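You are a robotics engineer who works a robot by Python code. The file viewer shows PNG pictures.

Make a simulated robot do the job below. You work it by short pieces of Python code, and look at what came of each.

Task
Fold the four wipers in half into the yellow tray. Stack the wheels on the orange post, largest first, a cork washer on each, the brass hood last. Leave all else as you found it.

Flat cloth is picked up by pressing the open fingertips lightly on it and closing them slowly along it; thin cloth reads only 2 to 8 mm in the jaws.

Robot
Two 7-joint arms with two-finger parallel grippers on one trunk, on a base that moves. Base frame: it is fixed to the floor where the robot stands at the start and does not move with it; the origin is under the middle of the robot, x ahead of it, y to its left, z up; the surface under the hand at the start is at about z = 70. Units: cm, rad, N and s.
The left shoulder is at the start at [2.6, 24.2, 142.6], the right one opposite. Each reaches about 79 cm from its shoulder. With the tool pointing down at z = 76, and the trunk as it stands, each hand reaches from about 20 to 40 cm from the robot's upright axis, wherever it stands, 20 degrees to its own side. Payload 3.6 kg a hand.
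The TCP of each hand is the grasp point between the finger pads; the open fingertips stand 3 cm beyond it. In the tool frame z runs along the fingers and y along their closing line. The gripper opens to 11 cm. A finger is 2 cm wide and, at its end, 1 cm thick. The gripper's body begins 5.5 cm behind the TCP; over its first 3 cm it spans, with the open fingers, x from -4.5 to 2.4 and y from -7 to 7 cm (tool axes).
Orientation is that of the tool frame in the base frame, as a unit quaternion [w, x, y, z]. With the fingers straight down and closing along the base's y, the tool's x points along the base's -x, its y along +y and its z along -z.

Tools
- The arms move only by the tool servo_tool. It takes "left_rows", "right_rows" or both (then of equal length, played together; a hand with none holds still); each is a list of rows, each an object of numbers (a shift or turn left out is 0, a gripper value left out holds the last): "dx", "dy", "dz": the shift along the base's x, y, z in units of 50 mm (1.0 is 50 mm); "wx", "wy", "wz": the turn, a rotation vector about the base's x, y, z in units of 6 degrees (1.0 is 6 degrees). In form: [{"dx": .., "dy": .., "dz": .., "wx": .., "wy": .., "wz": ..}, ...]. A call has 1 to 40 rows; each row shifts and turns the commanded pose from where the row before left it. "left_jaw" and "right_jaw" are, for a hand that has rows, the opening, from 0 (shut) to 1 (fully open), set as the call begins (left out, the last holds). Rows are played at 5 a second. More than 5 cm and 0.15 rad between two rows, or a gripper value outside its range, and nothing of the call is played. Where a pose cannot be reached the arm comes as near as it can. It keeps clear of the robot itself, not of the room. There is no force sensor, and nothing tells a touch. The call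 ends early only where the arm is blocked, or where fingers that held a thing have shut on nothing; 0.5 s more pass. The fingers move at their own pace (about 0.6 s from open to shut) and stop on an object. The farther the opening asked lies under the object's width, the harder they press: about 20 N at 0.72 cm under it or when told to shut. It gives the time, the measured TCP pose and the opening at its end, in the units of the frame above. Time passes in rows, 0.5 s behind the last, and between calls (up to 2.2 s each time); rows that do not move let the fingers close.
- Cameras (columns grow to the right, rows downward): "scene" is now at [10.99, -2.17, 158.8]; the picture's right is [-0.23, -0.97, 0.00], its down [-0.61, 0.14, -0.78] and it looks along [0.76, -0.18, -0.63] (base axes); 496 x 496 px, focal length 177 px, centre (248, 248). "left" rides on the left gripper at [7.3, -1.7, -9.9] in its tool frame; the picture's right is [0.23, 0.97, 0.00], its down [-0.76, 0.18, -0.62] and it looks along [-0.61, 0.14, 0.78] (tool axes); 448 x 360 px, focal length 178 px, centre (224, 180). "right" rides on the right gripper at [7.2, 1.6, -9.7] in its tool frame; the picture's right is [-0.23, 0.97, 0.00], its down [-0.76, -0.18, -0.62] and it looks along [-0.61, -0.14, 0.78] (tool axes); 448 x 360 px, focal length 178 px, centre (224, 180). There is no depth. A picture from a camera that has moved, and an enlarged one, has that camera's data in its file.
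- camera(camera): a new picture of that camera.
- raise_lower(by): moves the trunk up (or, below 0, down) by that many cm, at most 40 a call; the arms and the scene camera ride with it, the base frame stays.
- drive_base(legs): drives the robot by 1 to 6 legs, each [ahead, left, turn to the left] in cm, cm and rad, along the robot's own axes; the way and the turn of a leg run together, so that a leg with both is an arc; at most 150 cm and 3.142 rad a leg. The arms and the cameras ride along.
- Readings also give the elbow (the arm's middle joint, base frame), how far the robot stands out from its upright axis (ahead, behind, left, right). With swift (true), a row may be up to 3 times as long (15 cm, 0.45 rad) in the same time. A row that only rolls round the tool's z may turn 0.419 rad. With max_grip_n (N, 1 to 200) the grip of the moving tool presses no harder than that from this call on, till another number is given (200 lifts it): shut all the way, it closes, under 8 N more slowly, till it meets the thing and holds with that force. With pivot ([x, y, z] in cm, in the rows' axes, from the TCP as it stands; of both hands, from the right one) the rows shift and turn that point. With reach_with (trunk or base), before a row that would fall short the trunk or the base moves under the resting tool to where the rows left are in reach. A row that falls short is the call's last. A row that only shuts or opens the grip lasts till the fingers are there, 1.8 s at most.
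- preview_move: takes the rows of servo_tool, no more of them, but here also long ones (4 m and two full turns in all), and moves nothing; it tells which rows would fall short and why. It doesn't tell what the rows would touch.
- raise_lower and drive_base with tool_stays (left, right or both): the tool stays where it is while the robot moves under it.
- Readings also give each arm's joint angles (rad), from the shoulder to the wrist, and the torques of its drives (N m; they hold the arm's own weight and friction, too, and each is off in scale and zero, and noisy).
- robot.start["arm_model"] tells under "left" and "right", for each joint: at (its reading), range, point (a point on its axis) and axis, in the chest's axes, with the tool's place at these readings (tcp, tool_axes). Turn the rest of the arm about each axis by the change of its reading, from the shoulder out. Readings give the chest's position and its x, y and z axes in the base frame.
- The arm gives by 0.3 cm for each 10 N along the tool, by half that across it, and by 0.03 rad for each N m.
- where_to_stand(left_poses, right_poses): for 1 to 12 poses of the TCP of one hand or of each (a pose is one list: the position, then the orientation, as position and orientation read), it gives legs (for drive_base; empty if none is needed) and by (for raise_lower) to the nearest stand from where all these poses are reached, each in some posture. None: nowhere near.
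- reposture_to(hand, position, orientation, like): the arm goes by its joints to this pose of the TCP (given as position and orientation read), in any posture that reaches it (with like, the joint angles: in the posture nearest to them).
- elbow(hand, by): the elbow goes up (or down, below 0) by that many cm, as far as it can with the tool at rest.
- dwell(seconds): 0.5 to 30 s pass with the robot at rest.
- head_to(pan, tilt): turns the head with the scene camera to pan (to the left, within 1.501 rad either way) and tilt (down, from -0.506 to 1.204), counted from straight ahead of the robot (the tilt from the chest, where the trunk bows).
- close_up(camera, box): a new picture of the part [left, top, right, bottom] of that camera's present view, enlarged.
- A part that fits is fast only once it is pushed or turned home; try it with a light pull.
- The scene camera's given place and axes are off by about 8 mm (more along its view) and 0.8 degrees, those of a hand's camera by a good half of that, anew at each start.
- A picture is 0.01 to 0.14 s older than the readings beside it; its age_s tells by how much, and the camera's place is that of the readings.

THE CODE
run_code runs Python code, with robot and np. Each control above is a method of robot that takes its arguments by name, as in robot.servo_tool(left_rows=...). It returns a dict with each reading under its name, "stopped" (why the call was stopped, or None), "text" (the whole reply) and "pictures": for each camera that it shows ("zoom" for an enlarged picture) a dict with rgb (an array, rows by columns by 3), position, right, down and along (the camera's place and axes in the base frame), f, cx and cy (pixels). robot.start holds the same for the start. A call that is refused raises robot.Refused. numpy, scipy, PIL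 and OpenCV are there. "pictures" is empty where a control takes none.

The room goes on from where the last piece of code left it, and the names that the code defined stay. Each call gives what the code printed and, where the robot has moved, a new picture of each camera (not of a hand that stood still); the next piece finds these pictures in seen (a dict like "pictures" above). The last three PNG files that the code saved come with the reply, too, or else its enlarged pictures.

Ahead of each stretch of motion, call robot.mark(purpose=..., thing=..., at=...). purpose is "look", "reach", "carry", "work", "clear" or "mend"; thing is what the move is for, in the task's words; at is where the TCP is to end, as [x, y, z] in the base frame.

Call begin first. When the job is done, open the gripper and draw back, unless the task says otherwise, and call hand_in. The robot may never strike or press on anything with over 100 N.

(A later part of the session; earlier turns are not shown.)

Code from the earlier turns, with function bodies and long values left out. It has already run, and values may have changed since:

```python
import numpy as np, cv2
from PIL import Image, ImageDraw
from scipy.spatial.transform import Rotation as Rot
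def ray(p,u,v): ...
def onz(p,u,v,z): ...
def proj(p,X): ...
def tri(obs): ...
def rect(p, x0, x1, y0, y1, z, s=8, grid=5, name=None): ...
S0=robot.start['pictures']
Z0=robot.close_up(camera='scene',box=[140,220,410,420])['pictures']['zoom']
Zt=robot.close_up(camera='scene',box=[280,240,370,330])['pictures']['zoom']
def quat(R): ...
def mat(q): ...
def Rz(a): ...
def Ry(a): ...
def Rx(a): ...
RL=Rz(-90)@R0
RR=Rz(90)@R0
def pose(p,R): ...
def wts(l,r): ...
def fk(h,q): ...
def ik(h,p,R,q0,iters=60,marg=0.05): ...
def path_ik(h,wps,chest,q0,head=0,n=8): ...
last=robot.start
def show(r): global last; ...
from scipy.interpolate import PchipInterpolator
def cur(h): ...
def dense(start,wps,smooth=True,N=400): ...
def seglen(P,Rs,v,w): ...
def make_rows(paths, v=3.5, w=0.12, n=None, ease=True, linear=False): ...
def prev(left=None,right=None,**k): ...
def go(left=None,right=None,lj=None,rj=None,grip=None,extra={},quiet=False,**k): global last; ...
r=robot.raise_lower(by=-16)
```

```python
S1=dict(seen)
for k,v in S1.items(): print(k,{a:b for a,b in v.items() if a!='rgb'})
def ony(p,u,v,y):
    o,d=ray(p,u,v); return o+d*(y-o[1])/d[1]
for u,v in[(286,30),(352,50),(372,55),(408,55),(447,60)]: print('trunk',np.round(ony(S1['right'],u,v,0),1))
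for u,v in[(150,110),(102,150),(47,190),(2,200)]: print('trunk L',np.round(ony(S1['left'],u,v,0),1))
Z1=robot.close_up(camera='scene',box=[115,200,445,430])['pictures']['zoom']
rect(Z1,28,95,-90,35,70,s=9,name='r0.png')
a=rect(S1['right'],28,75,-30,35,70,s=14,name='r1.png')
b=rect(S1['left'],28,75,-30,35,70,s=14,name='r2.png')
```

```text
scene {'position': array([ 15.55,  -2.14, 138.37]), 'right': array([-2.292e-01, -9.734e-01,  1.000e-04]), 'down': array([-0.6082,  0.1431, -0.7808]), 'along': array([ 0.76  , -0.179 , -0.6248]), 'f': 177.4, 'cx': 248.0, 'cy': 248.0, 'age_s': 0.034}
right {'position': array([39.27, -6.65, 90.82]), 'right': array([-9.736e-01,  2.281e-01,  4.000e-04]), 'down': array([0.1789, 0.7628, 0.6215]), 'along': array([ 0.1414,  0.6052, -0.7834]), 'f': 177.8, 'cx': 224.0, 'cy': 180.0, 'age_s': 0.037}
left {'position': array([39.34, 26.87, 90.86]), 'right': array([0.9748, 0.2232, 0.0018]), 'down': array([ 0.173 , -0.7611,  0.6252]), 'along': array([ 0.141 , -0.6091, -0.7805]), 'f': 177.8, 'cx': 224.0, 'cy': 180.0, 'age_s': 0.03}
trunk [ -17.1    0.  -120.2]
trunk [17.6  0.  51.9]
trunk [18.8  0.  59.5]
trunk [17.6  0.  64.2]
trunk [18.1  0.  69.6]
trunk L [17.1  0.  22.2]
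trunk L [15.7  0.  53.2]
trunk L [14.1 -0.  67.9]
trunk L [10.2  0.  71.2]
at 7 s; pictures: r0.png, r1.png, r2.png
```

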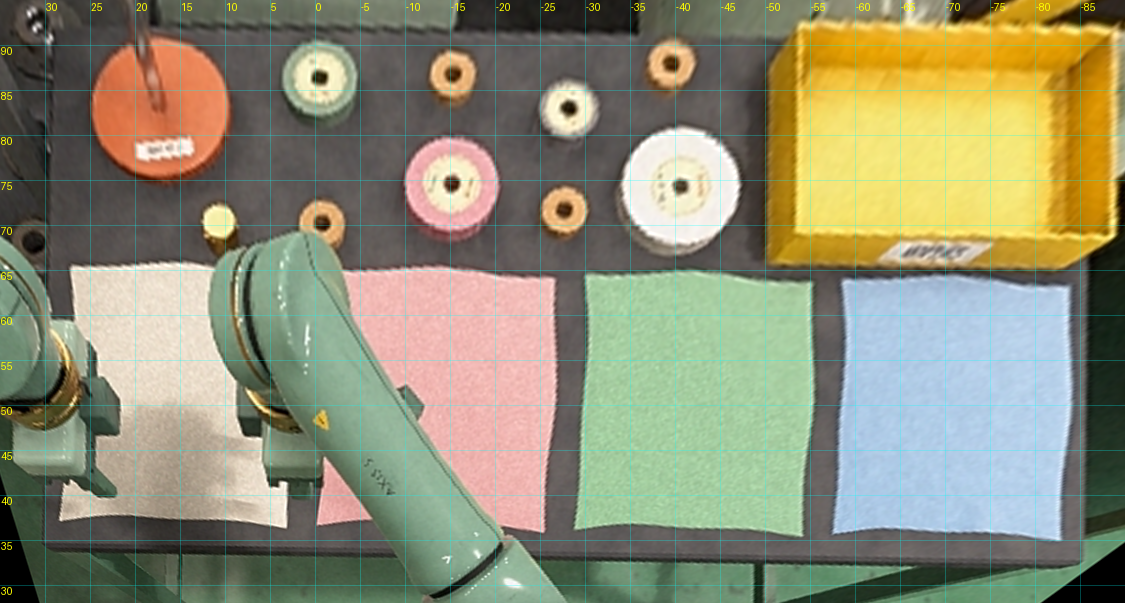

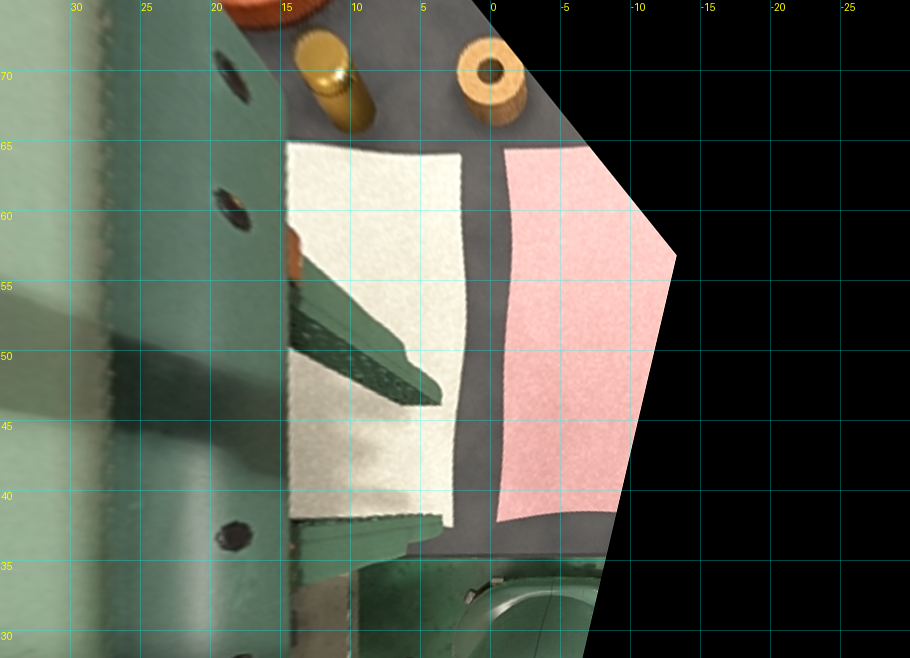

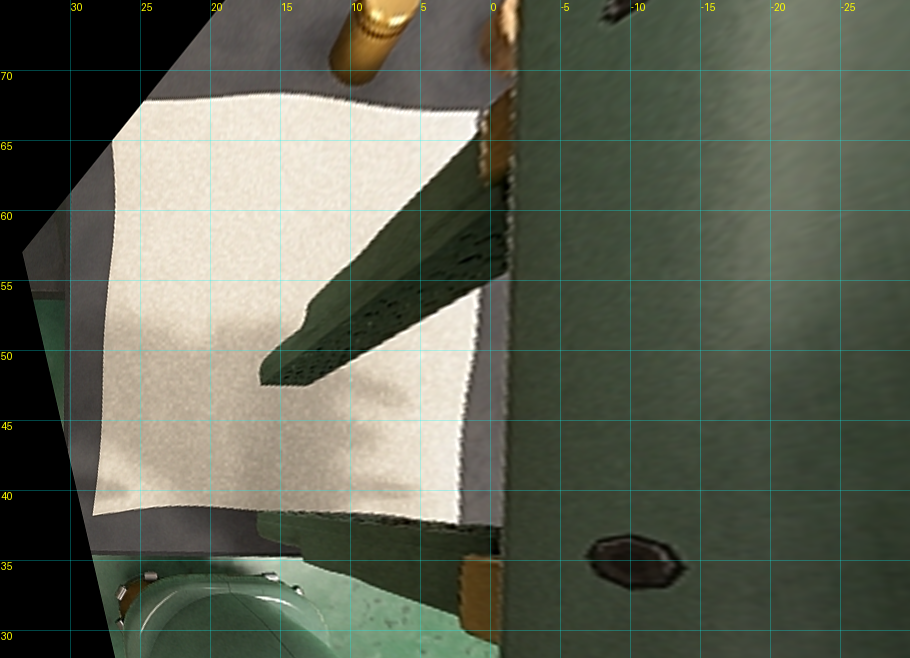

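```python
def toolpt(r,h,pt): return np.array(r[h+'_position'])+mat(r[h+'_orientation'])@np.array(pt,float)
def overlay(p,pts,name,box=None,sc=4,col=(255,0,0),rad=2):
    im=Image.fromarray(p['rgb'])
    if box is None: box=(0,0,im.width,im.height)
    im=im.crop(box).resize((int((box[2]-box[0])*sc),int((box[3]-box[1])*sc)),Image.BICUBIC);D=ImageDraw.Draw(im)
    for X in pts:
        u,v=proj(p,X);u=(u-box[0])*sc;v=(v-box[1])*sc;D.ellipse([u-rad,v-rad,u+rad,v+rad],fill=col)
    if name: im.save(name)
    return im
R1=last
ZF={}
for h in('left','right'):
    ZF[h]=robot.close_up(camera=h,box=[160,110,310,230])['pictures']['zoom']
    overlay(ZF[h],[toolpt(R1,h,[a,b*2.5,3]) for a in(-1,1) for b in(-1,1)],h+'.png',sc=2)
i1=overlay(S0['left'],[toolpt(robot.start,'left',[a,b*5.5,3]) for a in(-1,1) for b in(-1,1)],None,box=(110,110,340,200),sc=5)
i2=overlay(S0['right'],[toolpt(robot.start,'right',[a,b*5.5,3]) for a in(-1,1) for b in(-1,1)],None,box=(110,110,340,200),sc=5)
Image.fromarray(np.vstack([np.array(i1),np.array(i2)])).save('c.png')
```

```text
at 7 s; pictures: left.png, right.png, c.png
```

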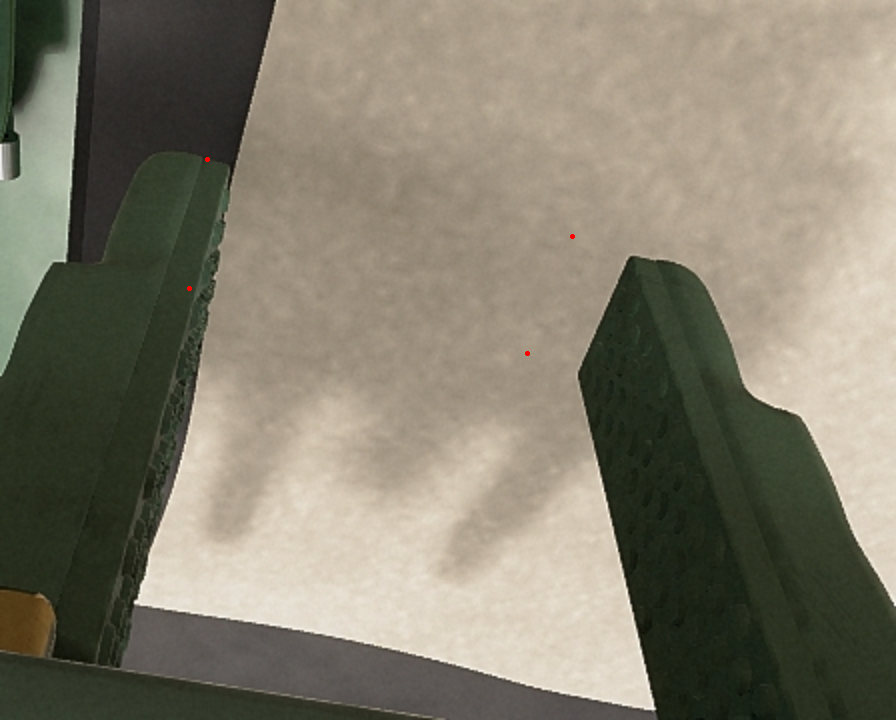

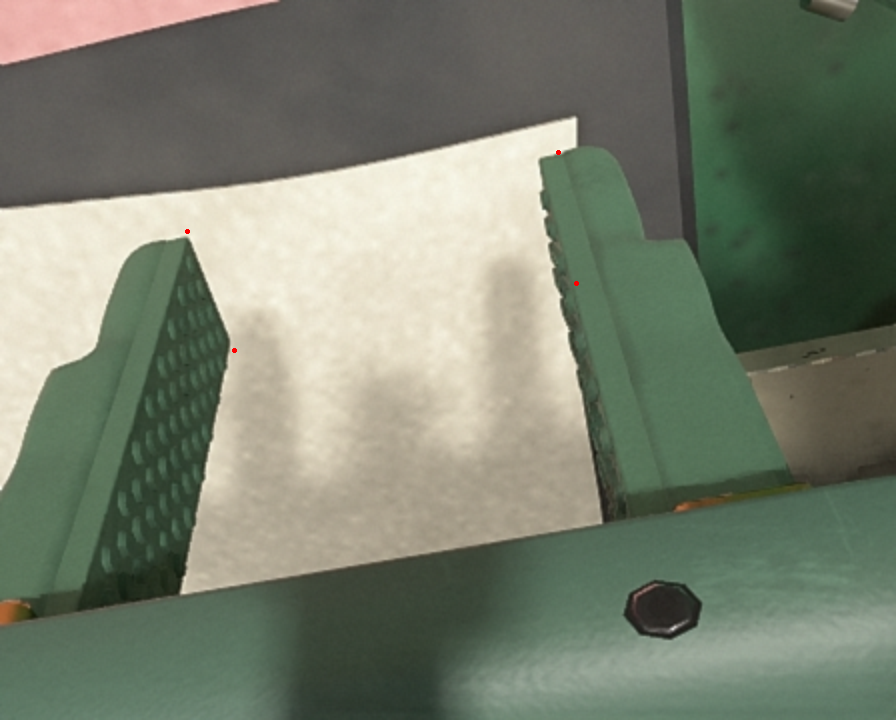

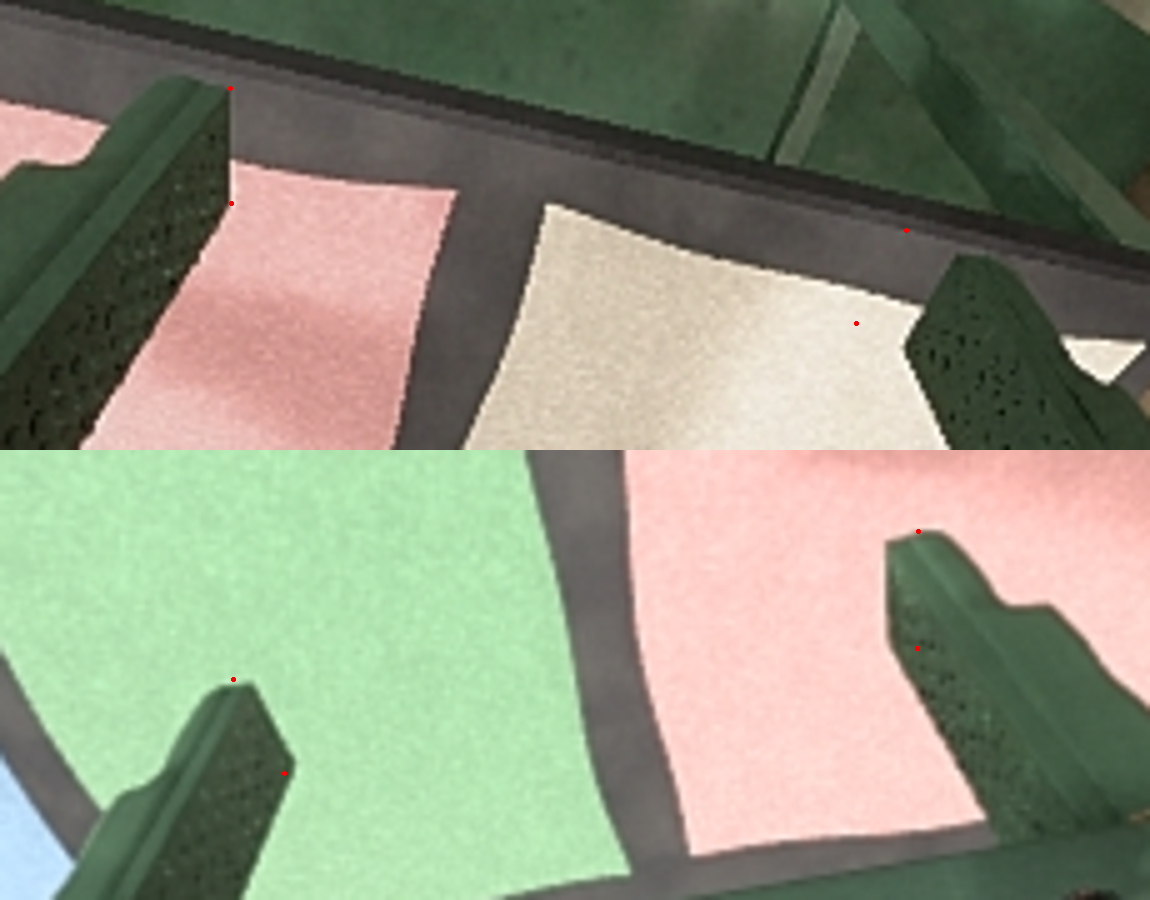

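```python
from scipy.optimize import least_squares
CAL={k:np.zeros(6) for k in('scene','left','right')}
def corr(p,c):
    Rm=np.array([p['right'],p['down'],p['along']],float).T
    U,_,Vt=np.linalg.svd(Rm);Rm=U@Vt
    R2=Rm@Rot.from_rotvec(np.radians(c[3:])).as_matrix()
    q=dict(p);q['position']=np.array(p['position'])+Rm@c[:3];q['right'],q['down'],q['along']=R2.T
    return q
def C(p,cam): return corr(p,CAL[cam])
def subpix(p,uv,win=3):
    g=cv2.cvtColor(np.ascontiguousarray(p['rgb']),cv2.COLOR_RGB2GRAY).astype(np.float32)
    c=np.array([[uv-0.5]],np.float32)
    cv2.cornerSubPix(g,c,(win,win),(-1,-1),(3,40,0.01));c=c[0,0]+0.5
    return c if np.linalg.norm(c-uv)<2 else uv
OBS=[] # (cam, pic, viewid, name or X, u, v, sigma px)
def addrect(cam,p,vid,x1,y1,s,d):
    for n,(c,r_) in d.items():
        uv=subpix(p,proj(p,[x1-r_/s,y1-c/s,70]));OBS.append((cam,p,vid,n,uv[0],uv[1],0.6))
addrect('scene',Z0,'s0',90,35,9,dict(bFL=(71,223),bFR=(299,229),bNL=(60,477),pFL=(327,226),pFR=(556,234),pNR=(545,489),gFL=(585,229),gNL=(574,486),gNR=(803,492),uFR=(1071,242),uNL=(832,489),uNR=(1060,496)))
addrect('right',S0['right'],'r0',90,35,9,dict(bFR=(302,227),bNR=(297,474),pNL=(326,471),pNR=(547,473),pFR=(552,226),gFL=(580,222),gNL=(576,469),gNR=(794,471),uNL=(822,467),uFR=(1040,227)))
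addrect('left',S0['left'],'l0',90,35,9,dict(bNL=(50,468),bNR=(286,476),pNL=(316,474),pNR=(546,482),gNL=(576,479)))
addrect('scene',Z1,'s1',95,35,9,dict(bFL=(70,267),bNL=(60,521),bNR=(287,528),pNL=(316,525),pFR=(555,278),pNR=(544,533),gFL=(585,274),gFR=(813,282),gNL=(575,530),gNR=(803,536),uFL=(841,280),uFR=(1071,287),uNL=(833,533),uNR=(1062,540)))
addrect('right',S1['right'],'r1',75,35,14,dict(bFR=(461,154),bNR=(453,527),pFL=(504,149),pNL=(497,522)))
addrect('left',S1['left'],'l1',75,35,14,dict(bNL=(93,516)))
FOBS=[]
for h,d in dict(left={(1,-2.5):(229,164),(1,2.5):(632,256),(-1,2.5):(578,375)},right={(1,2.5):(540,158),(1,-2.5):(188,238),(-1,-2.5):(231,341)}).items():
    for (a,b),(u,v) in d.items(): FOBS.append((h,ZF[h],R1,a,b,u/2,v/2,1.5))
for h,d in dict(left={(1,-5.5):(230,88),(-1,-5.5):(230,205),(1,5.5):(958,256),(-1,5.5):(904,345)},right={(1,-5.5):(251,233),(-1,-5.5):(295,312),(1,5.5):(886,92),(-1,5.5):(887,188)}).items():
    for (a,b),(u,v) in d.items(): FOBS.append((h,S0[h],robot.start,a,b,110+u/5,110+v/5,0.6))
def BA(verbose=True):
    names=sorted({o[3] for o in OBS});vids=sorted({o[2] for o in OBS});cams=['scene','left','right']
    X0=[]
    for n in names:
        o=[o for o in OBS if o[3]==n][0];X0.append(onz(o[1],o[4],o[5],70)[:2])
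    x0=np.r_[np.zeros(18),70,1.0,3.0,np.zeros(6*len(vids)),np.ravel(X0)]
    def unpack(x):
        return dict(zip(cams,x[:18].reshape(3,6))),x[18],x[19],x[20],dict(zip(vids,x[21:21+6*len(vids)].reshape(-1,6))),dict(zip(names,x[21+6*len(vids):].reshape(-1,2)))
    def res(x):
        c,zt,fw,fl,vv,P=unpack(x);r=[];cache={}
        for cam,p,vid,n,u,v,s in OBS:
            if id(p) not in cache: cache[id(p)]=corr(p,c[cam]+vv[vid])
            r+=list((proj(cache[id(p)],[*P[n],zt])-[u,v])/s)
        for h,p,rd,a,b,u,v,s in FOBS:
            r+=list((proj(corr(p,c[h]),toolpt(rd,h,[a*fw,b,fl]))-[u,v])/s)
        r+=list(c['scene']/[.6,.6,1,.6,.6,.6])
        for h in('left','right'): r+=list(c[h]/[.4,.4,.6,.4,.4,.4])
        for vid in vids: r+=list(vv[vid]/([.05,.05,.05,.05,.05,.05] if vid[0]=='s' else [.2,.2,.2,.25,.25,.25]))
        r+=[(fw-1)/.05,(fl-3)/.05]
        return np.array(r)
    s=least_squares(res,x0,loss='soft_l1');c,zt,fw,fl,vv,P=unpack(s.x)
    sd=np.sqrt(np.diag(np.linalg.inv(s.jac.T@s.jac)))
    if verbose:
        for k in c:print(k,np.round(c[k],2))
        print('z',zt,'+-',sd[18],fw,fl,'rms',np.sqrt(np.mean(s.fun**2)))
        for k in vv:print(k,np.round(vv[k],2))
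        print({k:np.round(v,1).tolist() for k,v in P.items()})
    return c,zt,P,s
c,zt,PC,s=BA();CAL.update(c)
print(np.round(s.fun[2*len(OBS):2*len(OBS)+2*len(FOBS)],1))
```

```text
scene [ 0.31  0.05  1.33  0.22 -0.57 -0.51]
left [-0.39 -0.33  1.22  0.1  -0.08 -0.94]
right [ 0.29  0.14 -0.95 -0.15 -0.58  0.24]
z 69.74411992245867 +- 0.22303378238546276 0.931506384964922 2.9970024817859646 rms 0.5456454268149031
l0 [ 0.01  0.07 -0.05 -0.02 -0.1  -0.07]
l1 [-0.03 -0.05 -0.05  0.04 -0.01 -0.01]
r0 [-0.02 -0.08 -0.03 -0.01 -0.16 -0.03]
r1 [-0.11 -0.04  0.02  0.02 -0.06  0.01]
s0 [-0.   -0.    0.    0.01  0.01  0.  ]
s1 [ 0.    0.   -0.   -0.   -0.01 -0.01]
{'bFL': [65.8, 26.9], 'bFR': [65.4, 1.9], 'bNL': [37.6, 27.8], 'bNR': [37.2, 2.7], 'gFL': [65.8, -29.9], 'gFR': [65.3, -54.9], 'gNL': [37.5, -29.0], 'gNR': [37.1, -54.2], 'pFL': [65.7, -1.4], 'pFR': [65.3, -26.5], 'pNL': [37.6, -0.6], 'pNR': [37.1, -25.7], 'uFL': [66.2, -58.6], 'uFR': [65.2, -83.5], 'uNL': [37.4, -57.5], 'uNR': [37.0, -82.7]}
[-0.2  1.1 -2.6  0.2 -1.7 -0.5 -1.2  0.8  1.3 -0.6  0.9 -0.3  0.5 -0.2
  0.3 -0.2  1.7 -0.8  0.9  0.2 -0.7 -0.5 -0.4  0.7 -0.  -0.7  0.5  1.4]
at 7 s; pictures: none, as the robot has not moved
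```

```python
for u,v in[(352,50),(372,55),(408,55),(447,60)]: print('trunk',np.round(ony(C(S1['right'],'right'),u,v,0),1))
for u,v in[(102,150),(47,190),(2,200)]: print('trunk L',np.round(ony(C(S1['left'],'left'),u,v,0),1))
prev(left=[([40.6,24.3,76],RL),([40.6,24.3,72.5],RL),([40.6,24.3,91],RL)],right=[([40.6,5.3,76],RR),([40.6,5.3,72.5],RR),([40.6,5.3,91],RR)])
# laying path, as seen from a base at (12,-60)
for bx,by in((12,-60),(13,-62)):
  T=Ry(-45)
  f=lambda dy,R:[([51-bx,-67+dy-by,91],R),([82-bx,-67+dy-by,90],T@R),([82-bx,-67+dy-by,85],T@R),([69-bx,-67+dy-by,74],T@R)]
  prev(left=f(9.5,RL),right=f(-9.5,RR),v=4.5)
Zc=C(Z1,'scene')
rect(Zc,60,95,-90,-45,69.6,s=20,name='r0.png');rect(Zc,60,95,-90,-45,74,s=20,name='r1.png')
```

```text
trunk [17.   0.  51.9]
trunk [18.2  0.  59.4]
trunk [17.  -0.  64.3]
trunk [17.3  0.  69.8]
trunk L [16.1  0.  53.6]
trunk L [14.8 -0.  67.8]
trunk L [11.  -0.  71.1]
rows 13
every row is in reach
rows 24
every row is in reach
rows 23
every row is in reach
at 7 s; pictures: scene, r0.png, r1.png
```

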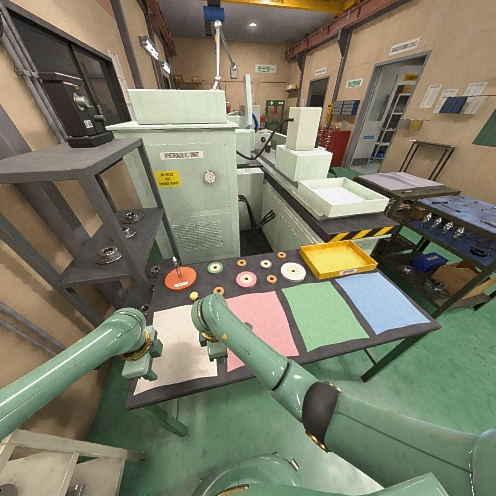

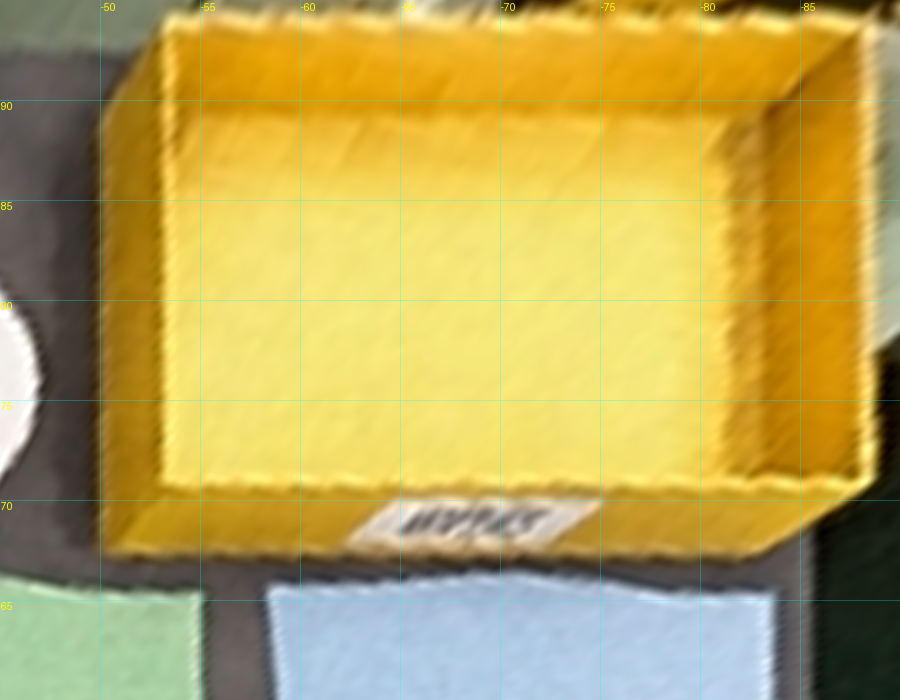

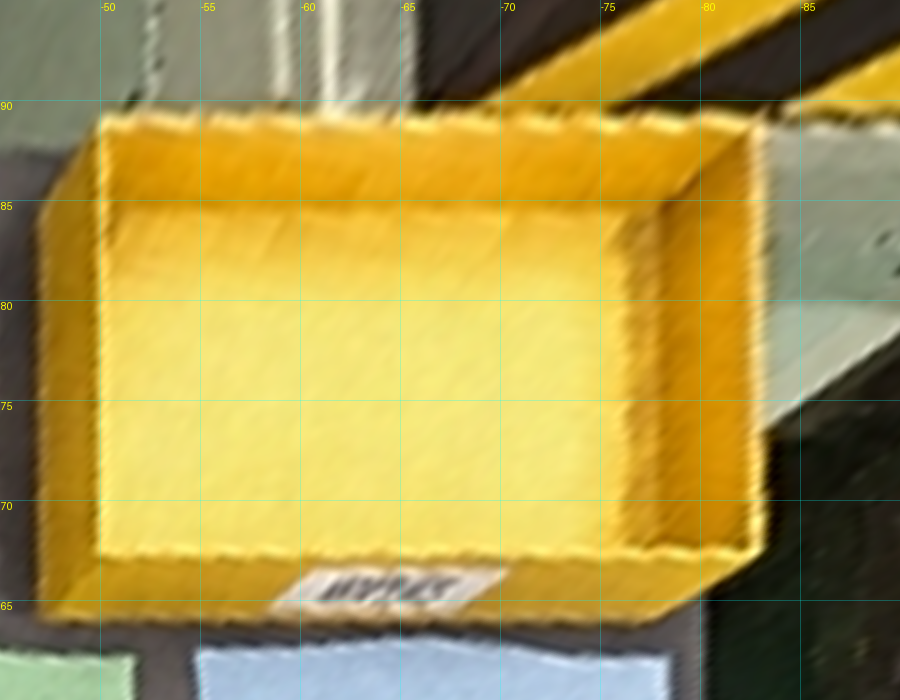

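```python
robot.mark(purpose='reach',thing='beige wiper',at=[51.6,24.3,72.6])
r=robot.drive_base(legs=[[11,0,0]]);show(r)
r=go(left=[([51.7,23.8,77],RL),([51.7,24.3,73.8],RL)],right=[([51.4,4.8,77],RR),([51.4,5.3,73.8],RR)],v=2.5)
```

```text
t 9.2 stopped None base [11.53, 0.18, -0.003] chest [15.51, 0.03, 122.35] out [47.0, 28.0, 49.0, 30.0]
  left [52.25, 19.51, 80.85] [0.0, 0.708, 0.706, -0.001] gap 4.99 elbow [33.41, 41.61, 101.7] 
     q [0.726, 0.67, -1.045, 1.817, 1.47, -1.918, -0.01] tau [12.31, 2.37, 5.17, 3.15, 0.07, 0.01, 0.02]
  right [52.16, 0.5, 80.91] [0.002, 0.707, -0.707, -0.001] gap 5.02 elbow [30.69, -18.2, 94.5] 
     q [0.496, -0.133, -0.693, 1.489, 2.398, 2.375, 1.412] tau [13.67, -4.97, 1.3, 8.48, 0.01, 0.06, 0.0]
t 11.2 stopped None base [11.43, -0.09, 0.003] chest [15.3, 0.03, 122.36] out [46.0, 28.0, 50.0, 30.0]
  left [51.46, 24.32, 73.85] [0.001, 0.708, 0.706, -0.001] gap 4.99 elbow [30.19, 42.61, 100.39] 
     q [0.593, 0.707, -1.011, 1.651, 1.286, -1.651, -0.293] tau [11.11, 4.25, 4.85, 3.72, 0.02, 0.0, 0.07]
  right [51.28, 5.33, 73.82] [0.002, 0.707, -0.707, 0.0] gap 5.02 elbow [31.6, -15.7, 95.61] 
     q [0.548, -0.206, -0.834, 1.134, 2.707, 1.922, 1.787] tau [13.44, -5.49, 1.69, 8.96, -0.05, 0.07, -0.02]
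at 11 s; pictures: scene, right, left
```

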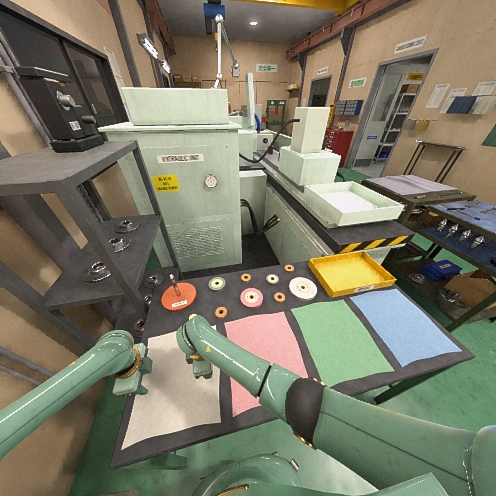

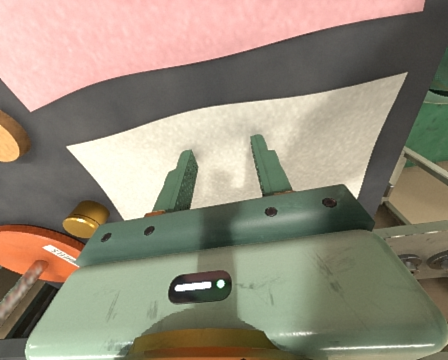

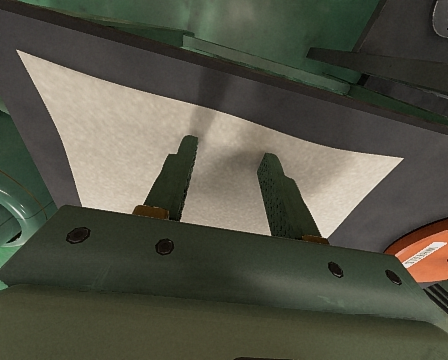

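```python
S2=dict(seen);R2=last
def side(h,guess,L=28.2):
    p=seen[h];uv=[subpix(p,np.array(g,float)) for g in guess];pc=C(p,h)
    P=[onz(pc,*u,69.75) for u in uv];d=np.linalg.norm(P[0]-P[1]);zc=pc['position'][2]
    z=zc-(zc-69.75)*L/d;Q=[onz(pc,*u,z) for u in uv]
    print(h,np.round(P,2).tolist(),'len',round(d,2),'z',round(z,2),np.round(Q,2).tolist(),'mid',np.round((Q[0]+Q[1])/2,2),'tcp',last[h+'_position'])
    return uv
uvl=side('left',[(16,50),(403,158)]);uvr=side('right',[(66,147),(408,72)])
for n,uv in zip(('bNL','bFL'),uvl):OBS.append(('left',S2['left'],'l2',n,*uv,0.6))
for n,uv in zip(('bFR','bNR'),uvr):OBS.append(('right',S2['right'],'r2',n,*uv,0.6))
for n,g in (('pFL',(30,111)),('pNL',(424,11))):OBS.append(('right',S2['right'],'r2',n,*subpix(S2['right'],np.array(g,float)),0.6))
c,zt,PC,s=BA()
```

```text
left [[37.67, 27.7, 69.75], [65.79, 26.99, 69.75]] len 28.13 z 69.72 [[37.64, 27.69, 69.72], [65.83, 26.98, 69.72]] mid [51.74 27.33 69.72] tcp [51.46, 24.32, 73.85]
right [[65.35, 1.89, 69.75], [37.13, 2.69, 69.75]] len 28.23 z 69.77 [[65.33, 1.88, 69.77], [37.14, 2.68, 69.77]] mid [51.24  2.28 69.77] tcp [51.28, 5.33, 73.82]
scene [ 0.36  0.08  1.33  0.25 -0.61 -0.52]
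left [-0.38 -0.34  1.22  0.09 -0.12 -0.91]
right [ 0.29  0.13 -0.95 -0.18 -0.59  0.23]
z 69.760529267715 +- 0.15105206544504338 0.9318511933156847 2.996713711209318 rms 0.515571408922149
l0 [ 0.    0.07 -0.04 -0.02 -0.08 -0.11]
l1 [-0.05 -0.03 -0.03  0.02 -0.02 -0.02]
l2 [-0.02 -0.01 -0.04  0.   -0.05  0.09]
r0 [-0.03 -0.08 -0.03 -0.   -0.14 -0.04]
r1 [-0.11 -0.05  0.    0.03 -0.05 -0.  ]
r2 [-0.03  0.01  0.04 -0.03 -0.03  0.01]
s0 [0.   0.   0.   0.   0.01 0.  ]
s1 [ 0.    0.   -0.   -0.   -0.01 -0.01]
{'bFL': [65.8, 27.0], 'bFR': [65.4, 1.9], 'bNL': [37.6, 27.8], 'bNR': [37.2, 2.7], 'gFL': [65.8, -29.9], 'gFR': [65.3, -54.9], 'gNL': [37.5, -29.0], 'gNR': [37.1, -54.2], 'pFL': [65.7, -1.4], 'pFR': [65.3, -26.5], 'pNL': [37.6, -0.6], 'pNR': [37.1, -25.7], 'uFL': [66.2, -58.6], 'uFR': [65.2, -83.5], 'uNL': [37.4, -57.5], 'uNR': [37.0, -82.7]}
at 11 s; pictures: none, as the robot has not moved
```

```python
def force(r,h):
    q=r[h+'_joint angles'];P,Rc,pts,axs=fk(h,q);return np.cross(axs,P-pts)/100
def dF(r0,r1,h):
    J=force(r1,h);Ch=np.array(r1['chest axes']).T
    dt=np.array(r1[h+'_joint torques'])-np.array(r0[h+'_joint torques'])
    W=np.array([1,1,1,1,3,3,3.])
    return np.round(-Ch@np.linalg.lstsq(J*W[:,None],dt*W,rcond=None)[0],1)
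r0=last
r=go(left=[([51.75,24.3,72.5],RL)],right=[([51.35,5.3,72.5],RR)],n=3)
print(dF(r0,r,'left'),dF(r0,r,'right'))
```

```text
t 12.5 stopped None base [11.43, -0.09, 0.003] chest [15.14, -0.03, 122.41] out [46.0, 28.0, 50.0, 30.0]
  left [51.72, 24.33, 72.95] [-0.002, 0.706, 0.708, -0.001] gap 4.96 elbow [30.42, 42.0, 100.02] 
     q [0.595, 0.684, -1.012, 1.6, 1.269, -1.628, -0.319] tau [9.27, 2.85, 3.46, 1.73, -0.36, 0.83, 0.12]
  right [51.37, 5.38, 73.11] [-0.001, 0.708, -0.706, 0.001] gap 4.96 elbow [31.91, -15.62, 95.79] 
     q [0.559, -0.206, -0.846, 1.093, 2.747, 1.868, 1.815] tau [7.35, -3.7, 0.32, 3.22, 0.32, 0.25, 0.02]
[-6.1  2.7 14.1] [ 1.1 -3.1 17.4]
at 13 s; pictures: scene, right, left
```

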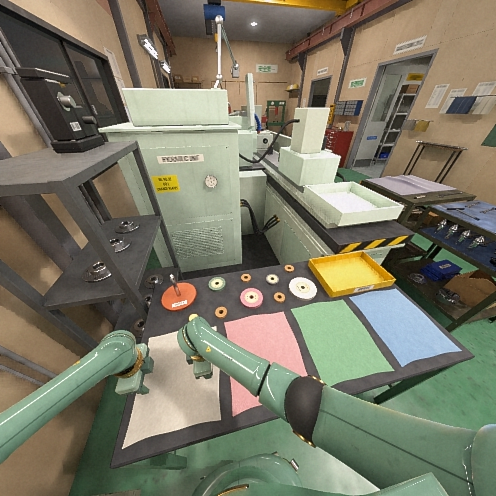

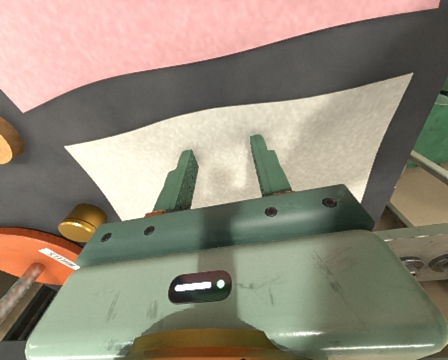

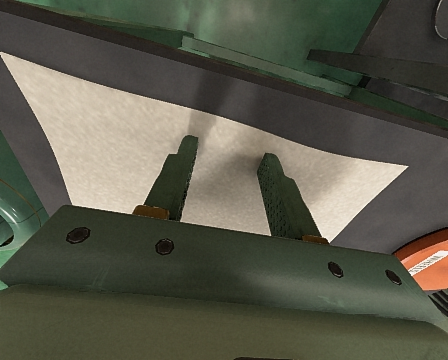

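```python
robot.mark(purpose='work',thing='beige wiper',at=[51.7,24.3,73])
rfree=r0
r=robot.servo_tool(left_rows=[dict(dz=0.25/5)],right_rows=[dict(dz=0.38/5)]);show(r)
fl,fr=dF(rfree,r,'left'),dF(rfree,r,'right');print(fl,fr)
if fl[2]>2 and fr[2]>2:
    r=robot.servo_tool(left_rows=[{}]*9,right_rows=[{}]*9,left_jaw=0,right_jaw=0,max_grip_n=7);show(r)
    print(dF(rfree,r,'left'),dF(rfree,r,'right'))
```

```text
t 13.0 stopped None base [11.44, -0.09, 0.003] chest [15.23, 0.01, 122.36] out [46.0, 28.0, 50.0, 30.0]
  left [51.73, 24.33, 72.96] [-0.002, 0.706, 0.708, -0.001] gap 4.96 elbow [30.42, 42.0, 100.02] 
     q [0.595, 0.686, -1.012, 1.606, 1.271, -1.63, -0.314] tau [10.6, 3.46, 4.37, 2.29, -0.4, 0.63, 0.08]
  right [51.39, 5.37, 73.11] [0.0, 0.708, -0.706, 0.0] gap 4.99 elbow [31.9, -15.69, 95.8] 
     q [0.559, -0.206, -0.846, 1.098, 2.745, 1.871, 1.813] tau [10.11, -3.88, 1.07, 6.24, -0.02, 0.09, 0.06]
[-5.4  1.7  9.4] [ 0.1 -1.   9.4]
t 19.5 stopped None base [11.43, -0.09, 0.003] chest [15.22, -0.02, 122.38] out [46.0, 28.0, 50.0, 30.0]
  left [51.86, 24.19, 72.97] [0.003, 0.705, 0.71, 0.004] gap 0.28 elbow [30.42, 42.0, 100.02] 
     q [0.592, 0.684, -1.012, 1.609, 1.255, -1.621, -0.309] tau [8.87, 3.41, 3.41, 2.41, 0.19, -0.03, 0.05]
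  right [51.27, 5.36, 73.11] [-0.001, -0.707, 0.708, -0.001] gap 0.37 elbow [31.71, -15.62, 95.73] 
     q [0.552, -0.209, -0.84, 1.1, 2.731, 1.876, 1.813] tau [12.44, -4.72, 1.44, 6.77, -0.11, -0.32, 0.05]
[0.3 0.7 6.3] [-2.3 -2.   7.4]
at 20 s; pictures: scene, right, left
```

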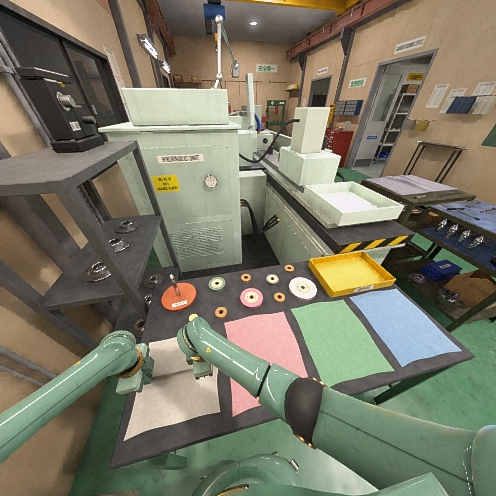

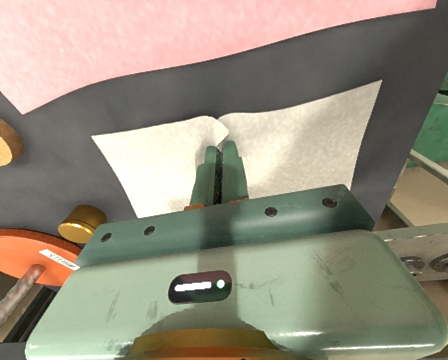

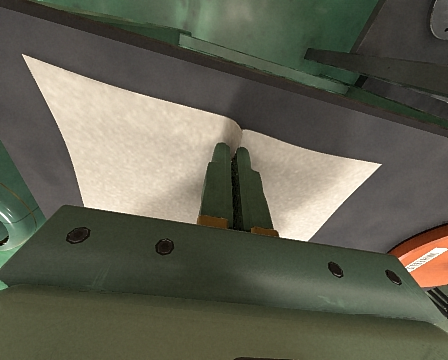

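```python
def corners(h,guess,z=69.76):
    p=seen[h];P=np.array([onz(C(p,h),*subpix(p,np.array(g,float)),z) for g in guess]);print(h,np.round(P,2).tolist(),'mid',np.round(P.mean(0),2),'tcp',last[h+'_position'])
    return P
corners('left',[(22,54),(381,164)]);corners('right',[(91,136),(381,80)])
robot.mark(purpose='work',thing='beige wiper',at=[51.7,24.3,91])
r=go(left=[([51.8,24.3,91],RL)],right=[([51.3,5.3,91],RR)],v=2.5,grip=20)
```

```text
left [[39.2, 27.58, 69.76], [63.97, 26.37, 69.76]] mid [51.58 26.97 69.76] tcp [51.86, 24.19, 72.97]
right [[61.72, 1.36, 69.76], [39.28, 2.57, 69.76]] mid [50.5   1.97 69.76] tcp [51.27, 5.36, 73.11]
t 21.8 stopped None base [11.43, -0.09, 0.003] chest [15.29, 0.03, 122.37] out [46.0, 28.0, 54.0, 30.0]
  left [51.7, 24.34, 90.8] [-0.003, 0.708, 0.706, -0.002] gap 0.28 elbow [33.62, 46.8, 107.87] 
     q [0.901, 0.885, -1.019, 2.03, 1.819, -2.08, 0.113] tau [12.85, 5.33, 5.96, 1.33, -0.23, -0.63, 0.03]
  right [51.3, 5.29, 90.86] [-0.004, 0.709, -0.705, 0.0] gap 0.25 elbow [38.38, -18.79, 99.69] 
     q [0.82, -0.096, -0.97, 1.578, 2.578, 2.686, 1.569] tau [16.32, -3.55, 3.51, 6.47, -0.16, 0.11, -0.02]
at 22 s; pictures: scene, right, left
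```

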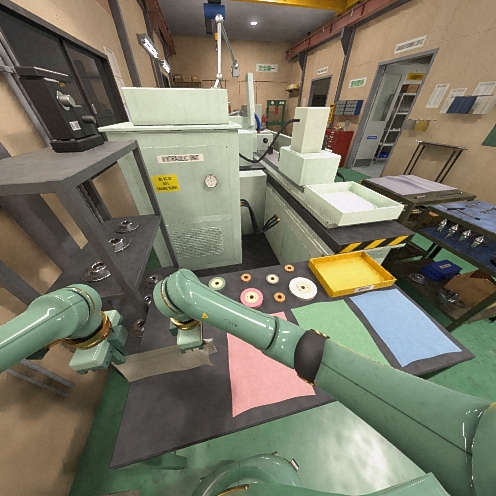

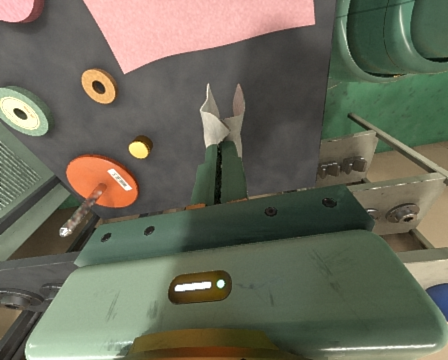

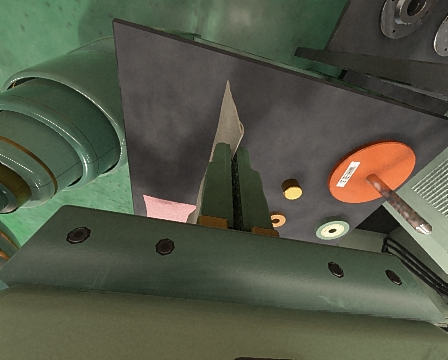

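```python
S3=dict(seen);R3=last
Z3=robot.close_up(camera='scene',box=[95,300,235,420])['pictures']['zoom']
Z3l=robot.close_up(camera='left',box=[150,60,300,180])['pictures']['zoom']
Z3r=robot.close_up(camera='right',box=[150,60,300,180])['pictures']['zoom']
ZP3l=robot.close_up(camera='left',box=[270,120,440,256])['pictures']['zoom']
ZP3r=robot.close_up(camera='right',box=[30,120,180,240])['pictures']['zoom']
for n,p in(('a',Z3),('b',Z3l),('c',Z3r)):Image.fromarray(p['rgb']).resize((p['rgb'].shape[1]*2,p['rgb'].shape[0]*2),Image.BICUBIC).save(n+'.png')
```

```text
at 23 s; pictures: a.png, b.png, c.png
```

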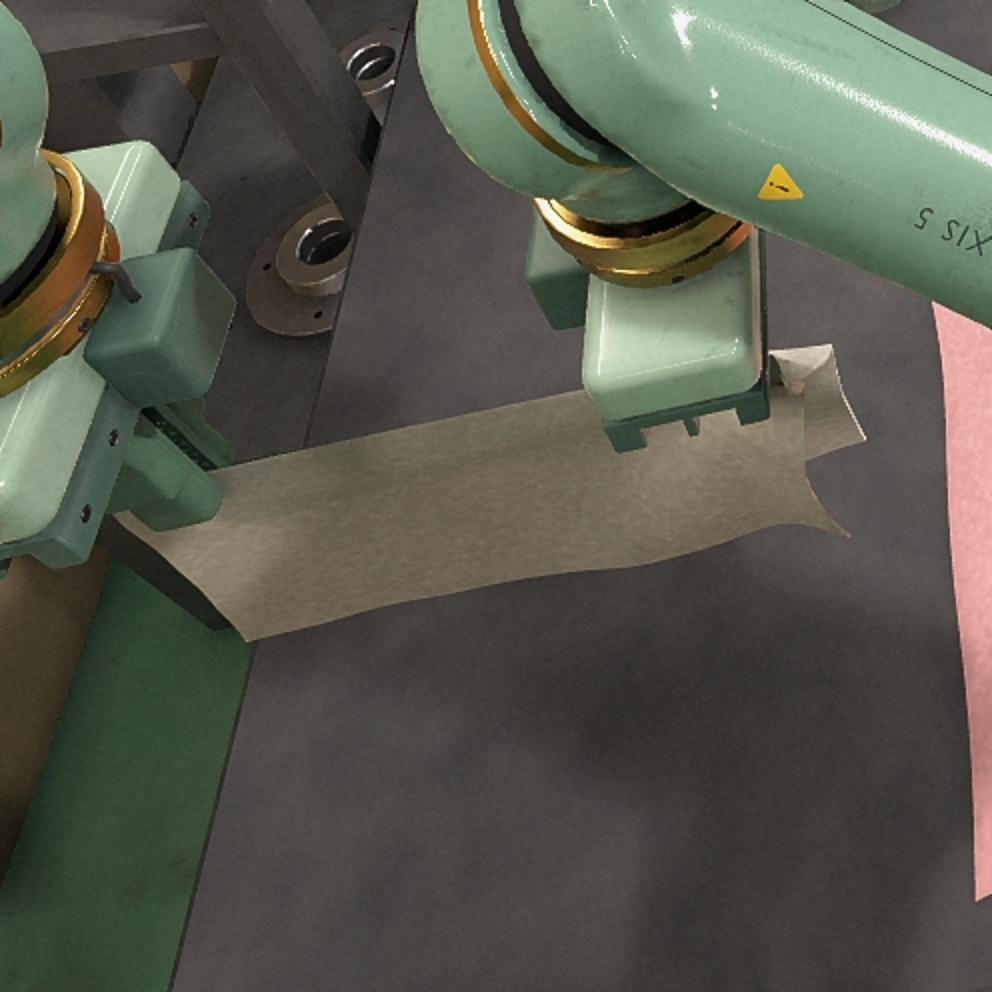

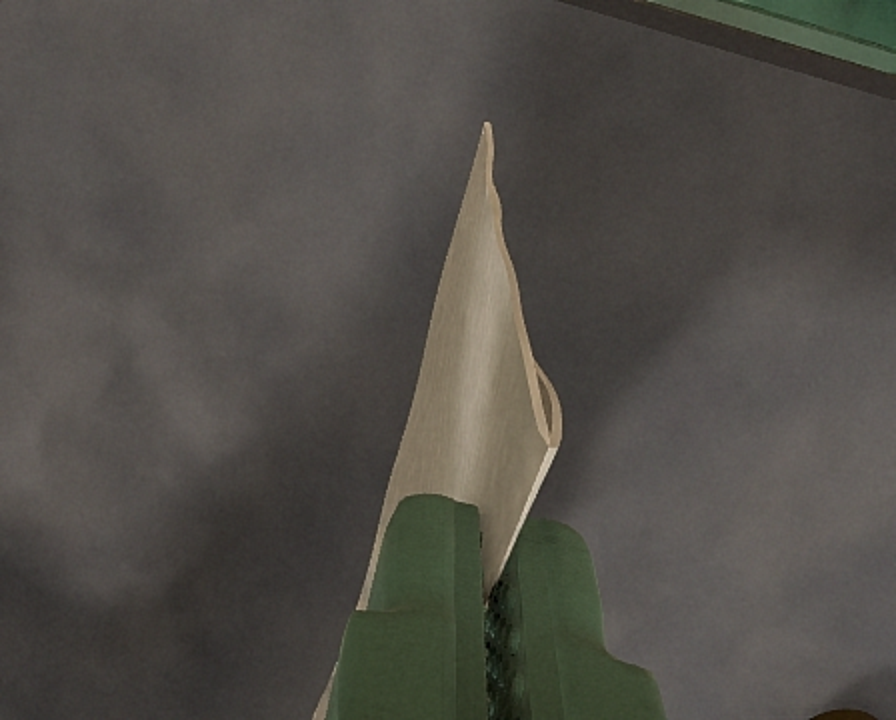

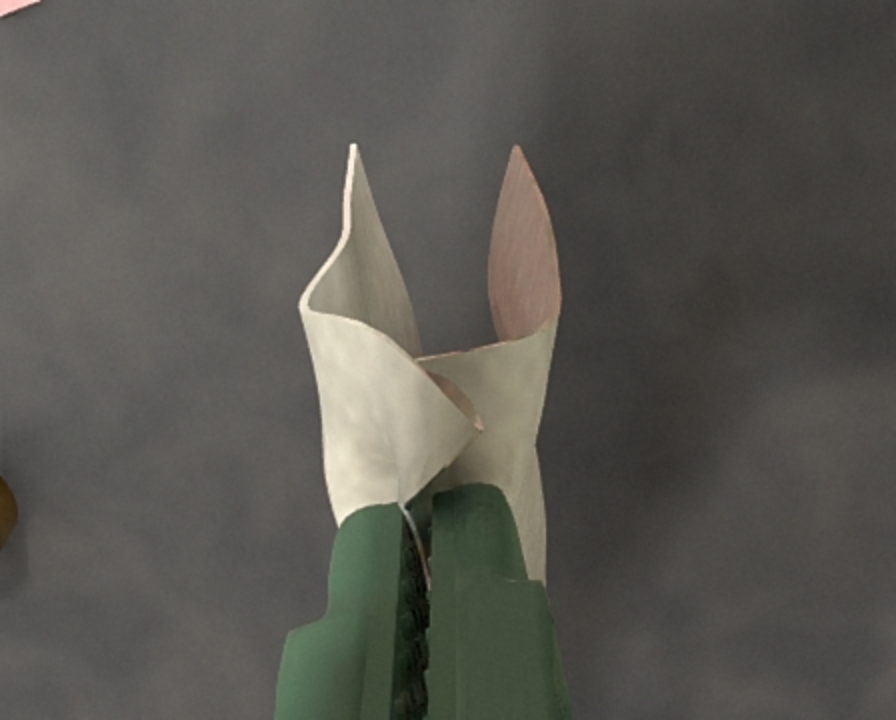

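```python
sc=C(S1['scene'],'scene');print('right leg foot',onz(sc,365,381,0),'FR',onz(sc,441,326,69.6),'FL',onz(sc,124,408,69.6))
print('edge',onz(C(S3['left'],'left'),113,20,69.6),onz(C(S3['left'],'left'),133,200,69.6))
def tipwp(x,y,z,tilt,R):
    Rr=Ry(-tilt)@R;return (np.array([x,y,z])-3*Rr[:,2],Rr)
def lay1(y,R,zf,off=(0,0)):
    return [tipwp(72-off[0],y-off[1],89,30,R),tipwp(84-off[0],y-off[1],zf+16.5,45,R),tipwp(86-off[0],y-off[1],zf+13,45,R)]
def lay2(y,R,zf,off=(0,0)):
    return [tipwp(84.3-off[0],y-off[1],zf+11.3,45,R),tipwp(78.5-off[0],y-off[1],zf+6,37,R),tipwp(73.3-off[0],y-off[1],zf+1.5,28,R)]
for bx,by in((12.5,-60),(13.5,-61),(14,-61)):
    off=(bx-11.43,by+0.09)
    prev(left=lay1(-57,RL,70.3,off)+lay2(-57,RL,70.3,off),right=lay1(-76,RR,70.3,off)+lay2(-76,RR,70.3,off),v=4.5)
```

```text
right leg foot [ 35.42965925 -83.85839263   0.        ] FR [ 34.92137947 -85.20689711  69.6       ] FL [35.2570483  29.68715659 69.6       ]
edge [35.25747521 29.52400553 69.6       ] [35.25939937 -3.41824232 69.6       ]
rows 16
every row is in reach
rows 16
every row is in reach
rows 16
every row is in reach
at 23 s; pictures: scene
```

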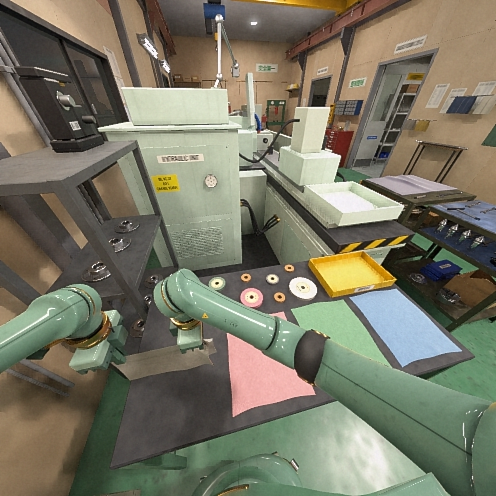

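```python
robot.mark(purpose='carry',thing='beige wiper',at=[83.9,-57,85.4])
r=robot.drive_base(legs=[[1.0,-60,0]]);show(r)
Zt2=robot.close_up(camera='scene',box=[150,230,330,410])['pictures']['zoom']
rect(C(Zt2,'scene'),60,95,-90,-45,74,s=20,name='r1.png')
```

```text
t 27.2 stopped None base [12.21, -60.75, -0.007] chest [16.17, -60.74, 122.38] out [46.0, 28.0, 54.0, 30.0]
  left [52.77, -36.74, 90.84] [-0.003, 0.711, 0.703, -0.003] gap 0.28 elbow [34.91, -14.09, 107.91] 
     q [0.902, 0.885, -1.019, 2.028, 1.822, -2.082, 0.113] tau [12.41, 5.37, 5.85, 1.23, -0.33, -0.64, 0.04]
  right [52.17, -55.8, 90.82] [0.004, -0.707, 0.708, 0.001] gap 0.25 elbow [39.1, -79.69, 99.7] 
     q [0.819, -0.096, -0.969, 1.578, 2.578, 2.686, 1.569] tau [16.47, -3.07, 3.91, 6.67, -0.26, 0.01, 0.03]
at 27 s; pictures: scene, right, left, r1.png
```

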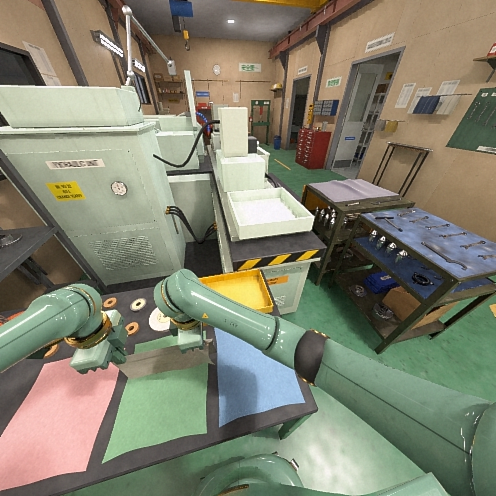

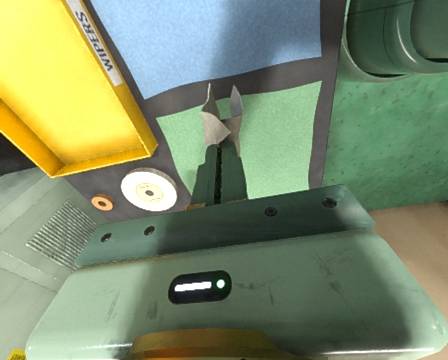

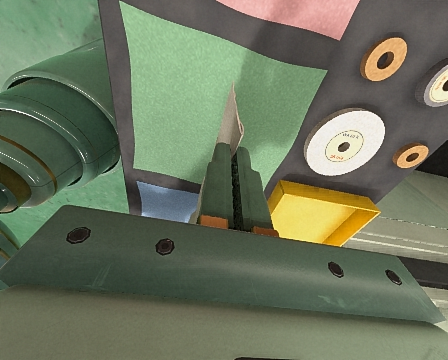

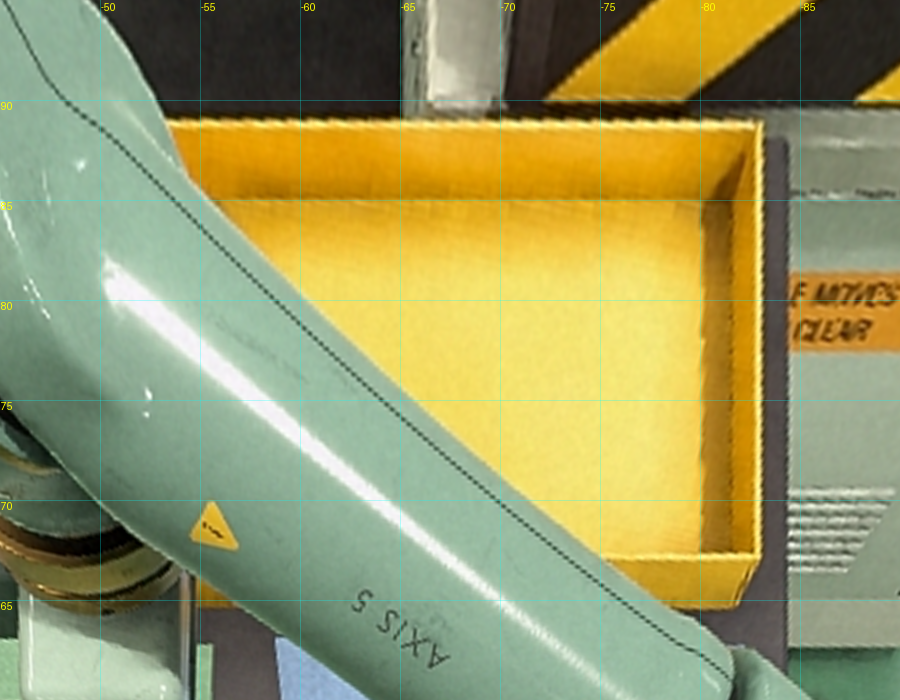

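```python
S4=dict(seen);R4=last
ZW4l=robot.close_up(camera='left',box=[288,95,448,223])['pictures']['zoom']
ZW4r=robot.close_up(camera='right',box=[85,140,205,236])['pictures']['zoom']
l4,r4,s4=C(S4['left'],'left'),C(S4['right'],'right'),C(S4['scene'],'scene')
print('near-left rim',tri([(l4,282,180),(r4,152,155)]),'far-left rim',tri([(l4,382,213),(r4,52,176)]))
print('bed corner',tri([(C(Zt,'scene'),403/2,160/2),(s4,233,261)]))
for n,p in(('b',ZW4l),('c',ZW4r)):Image.fromarray(p['rgb']).resize((p['rgb'].shape[1]*2,p['rgb'].shape[0]*2),Image.BICUBIC).save(n+'.png')
```

```text
near-left rim (array([ 67.64963271, -49.30739824,  71.34639253]), [0.6568887033091245, 0.6568887033091332]) far-left rim (array([ 89.27545718, -50.46709769,  73.71548075]), [0.29717935845129684, 0.2971793584512979])
bed corner (array([ 94.83816617, -70.94240538,  76.1307013 ]), [0.10102190104969024, 0.10102190104969305])
at 28 s; pictures: b.png, c.png
```

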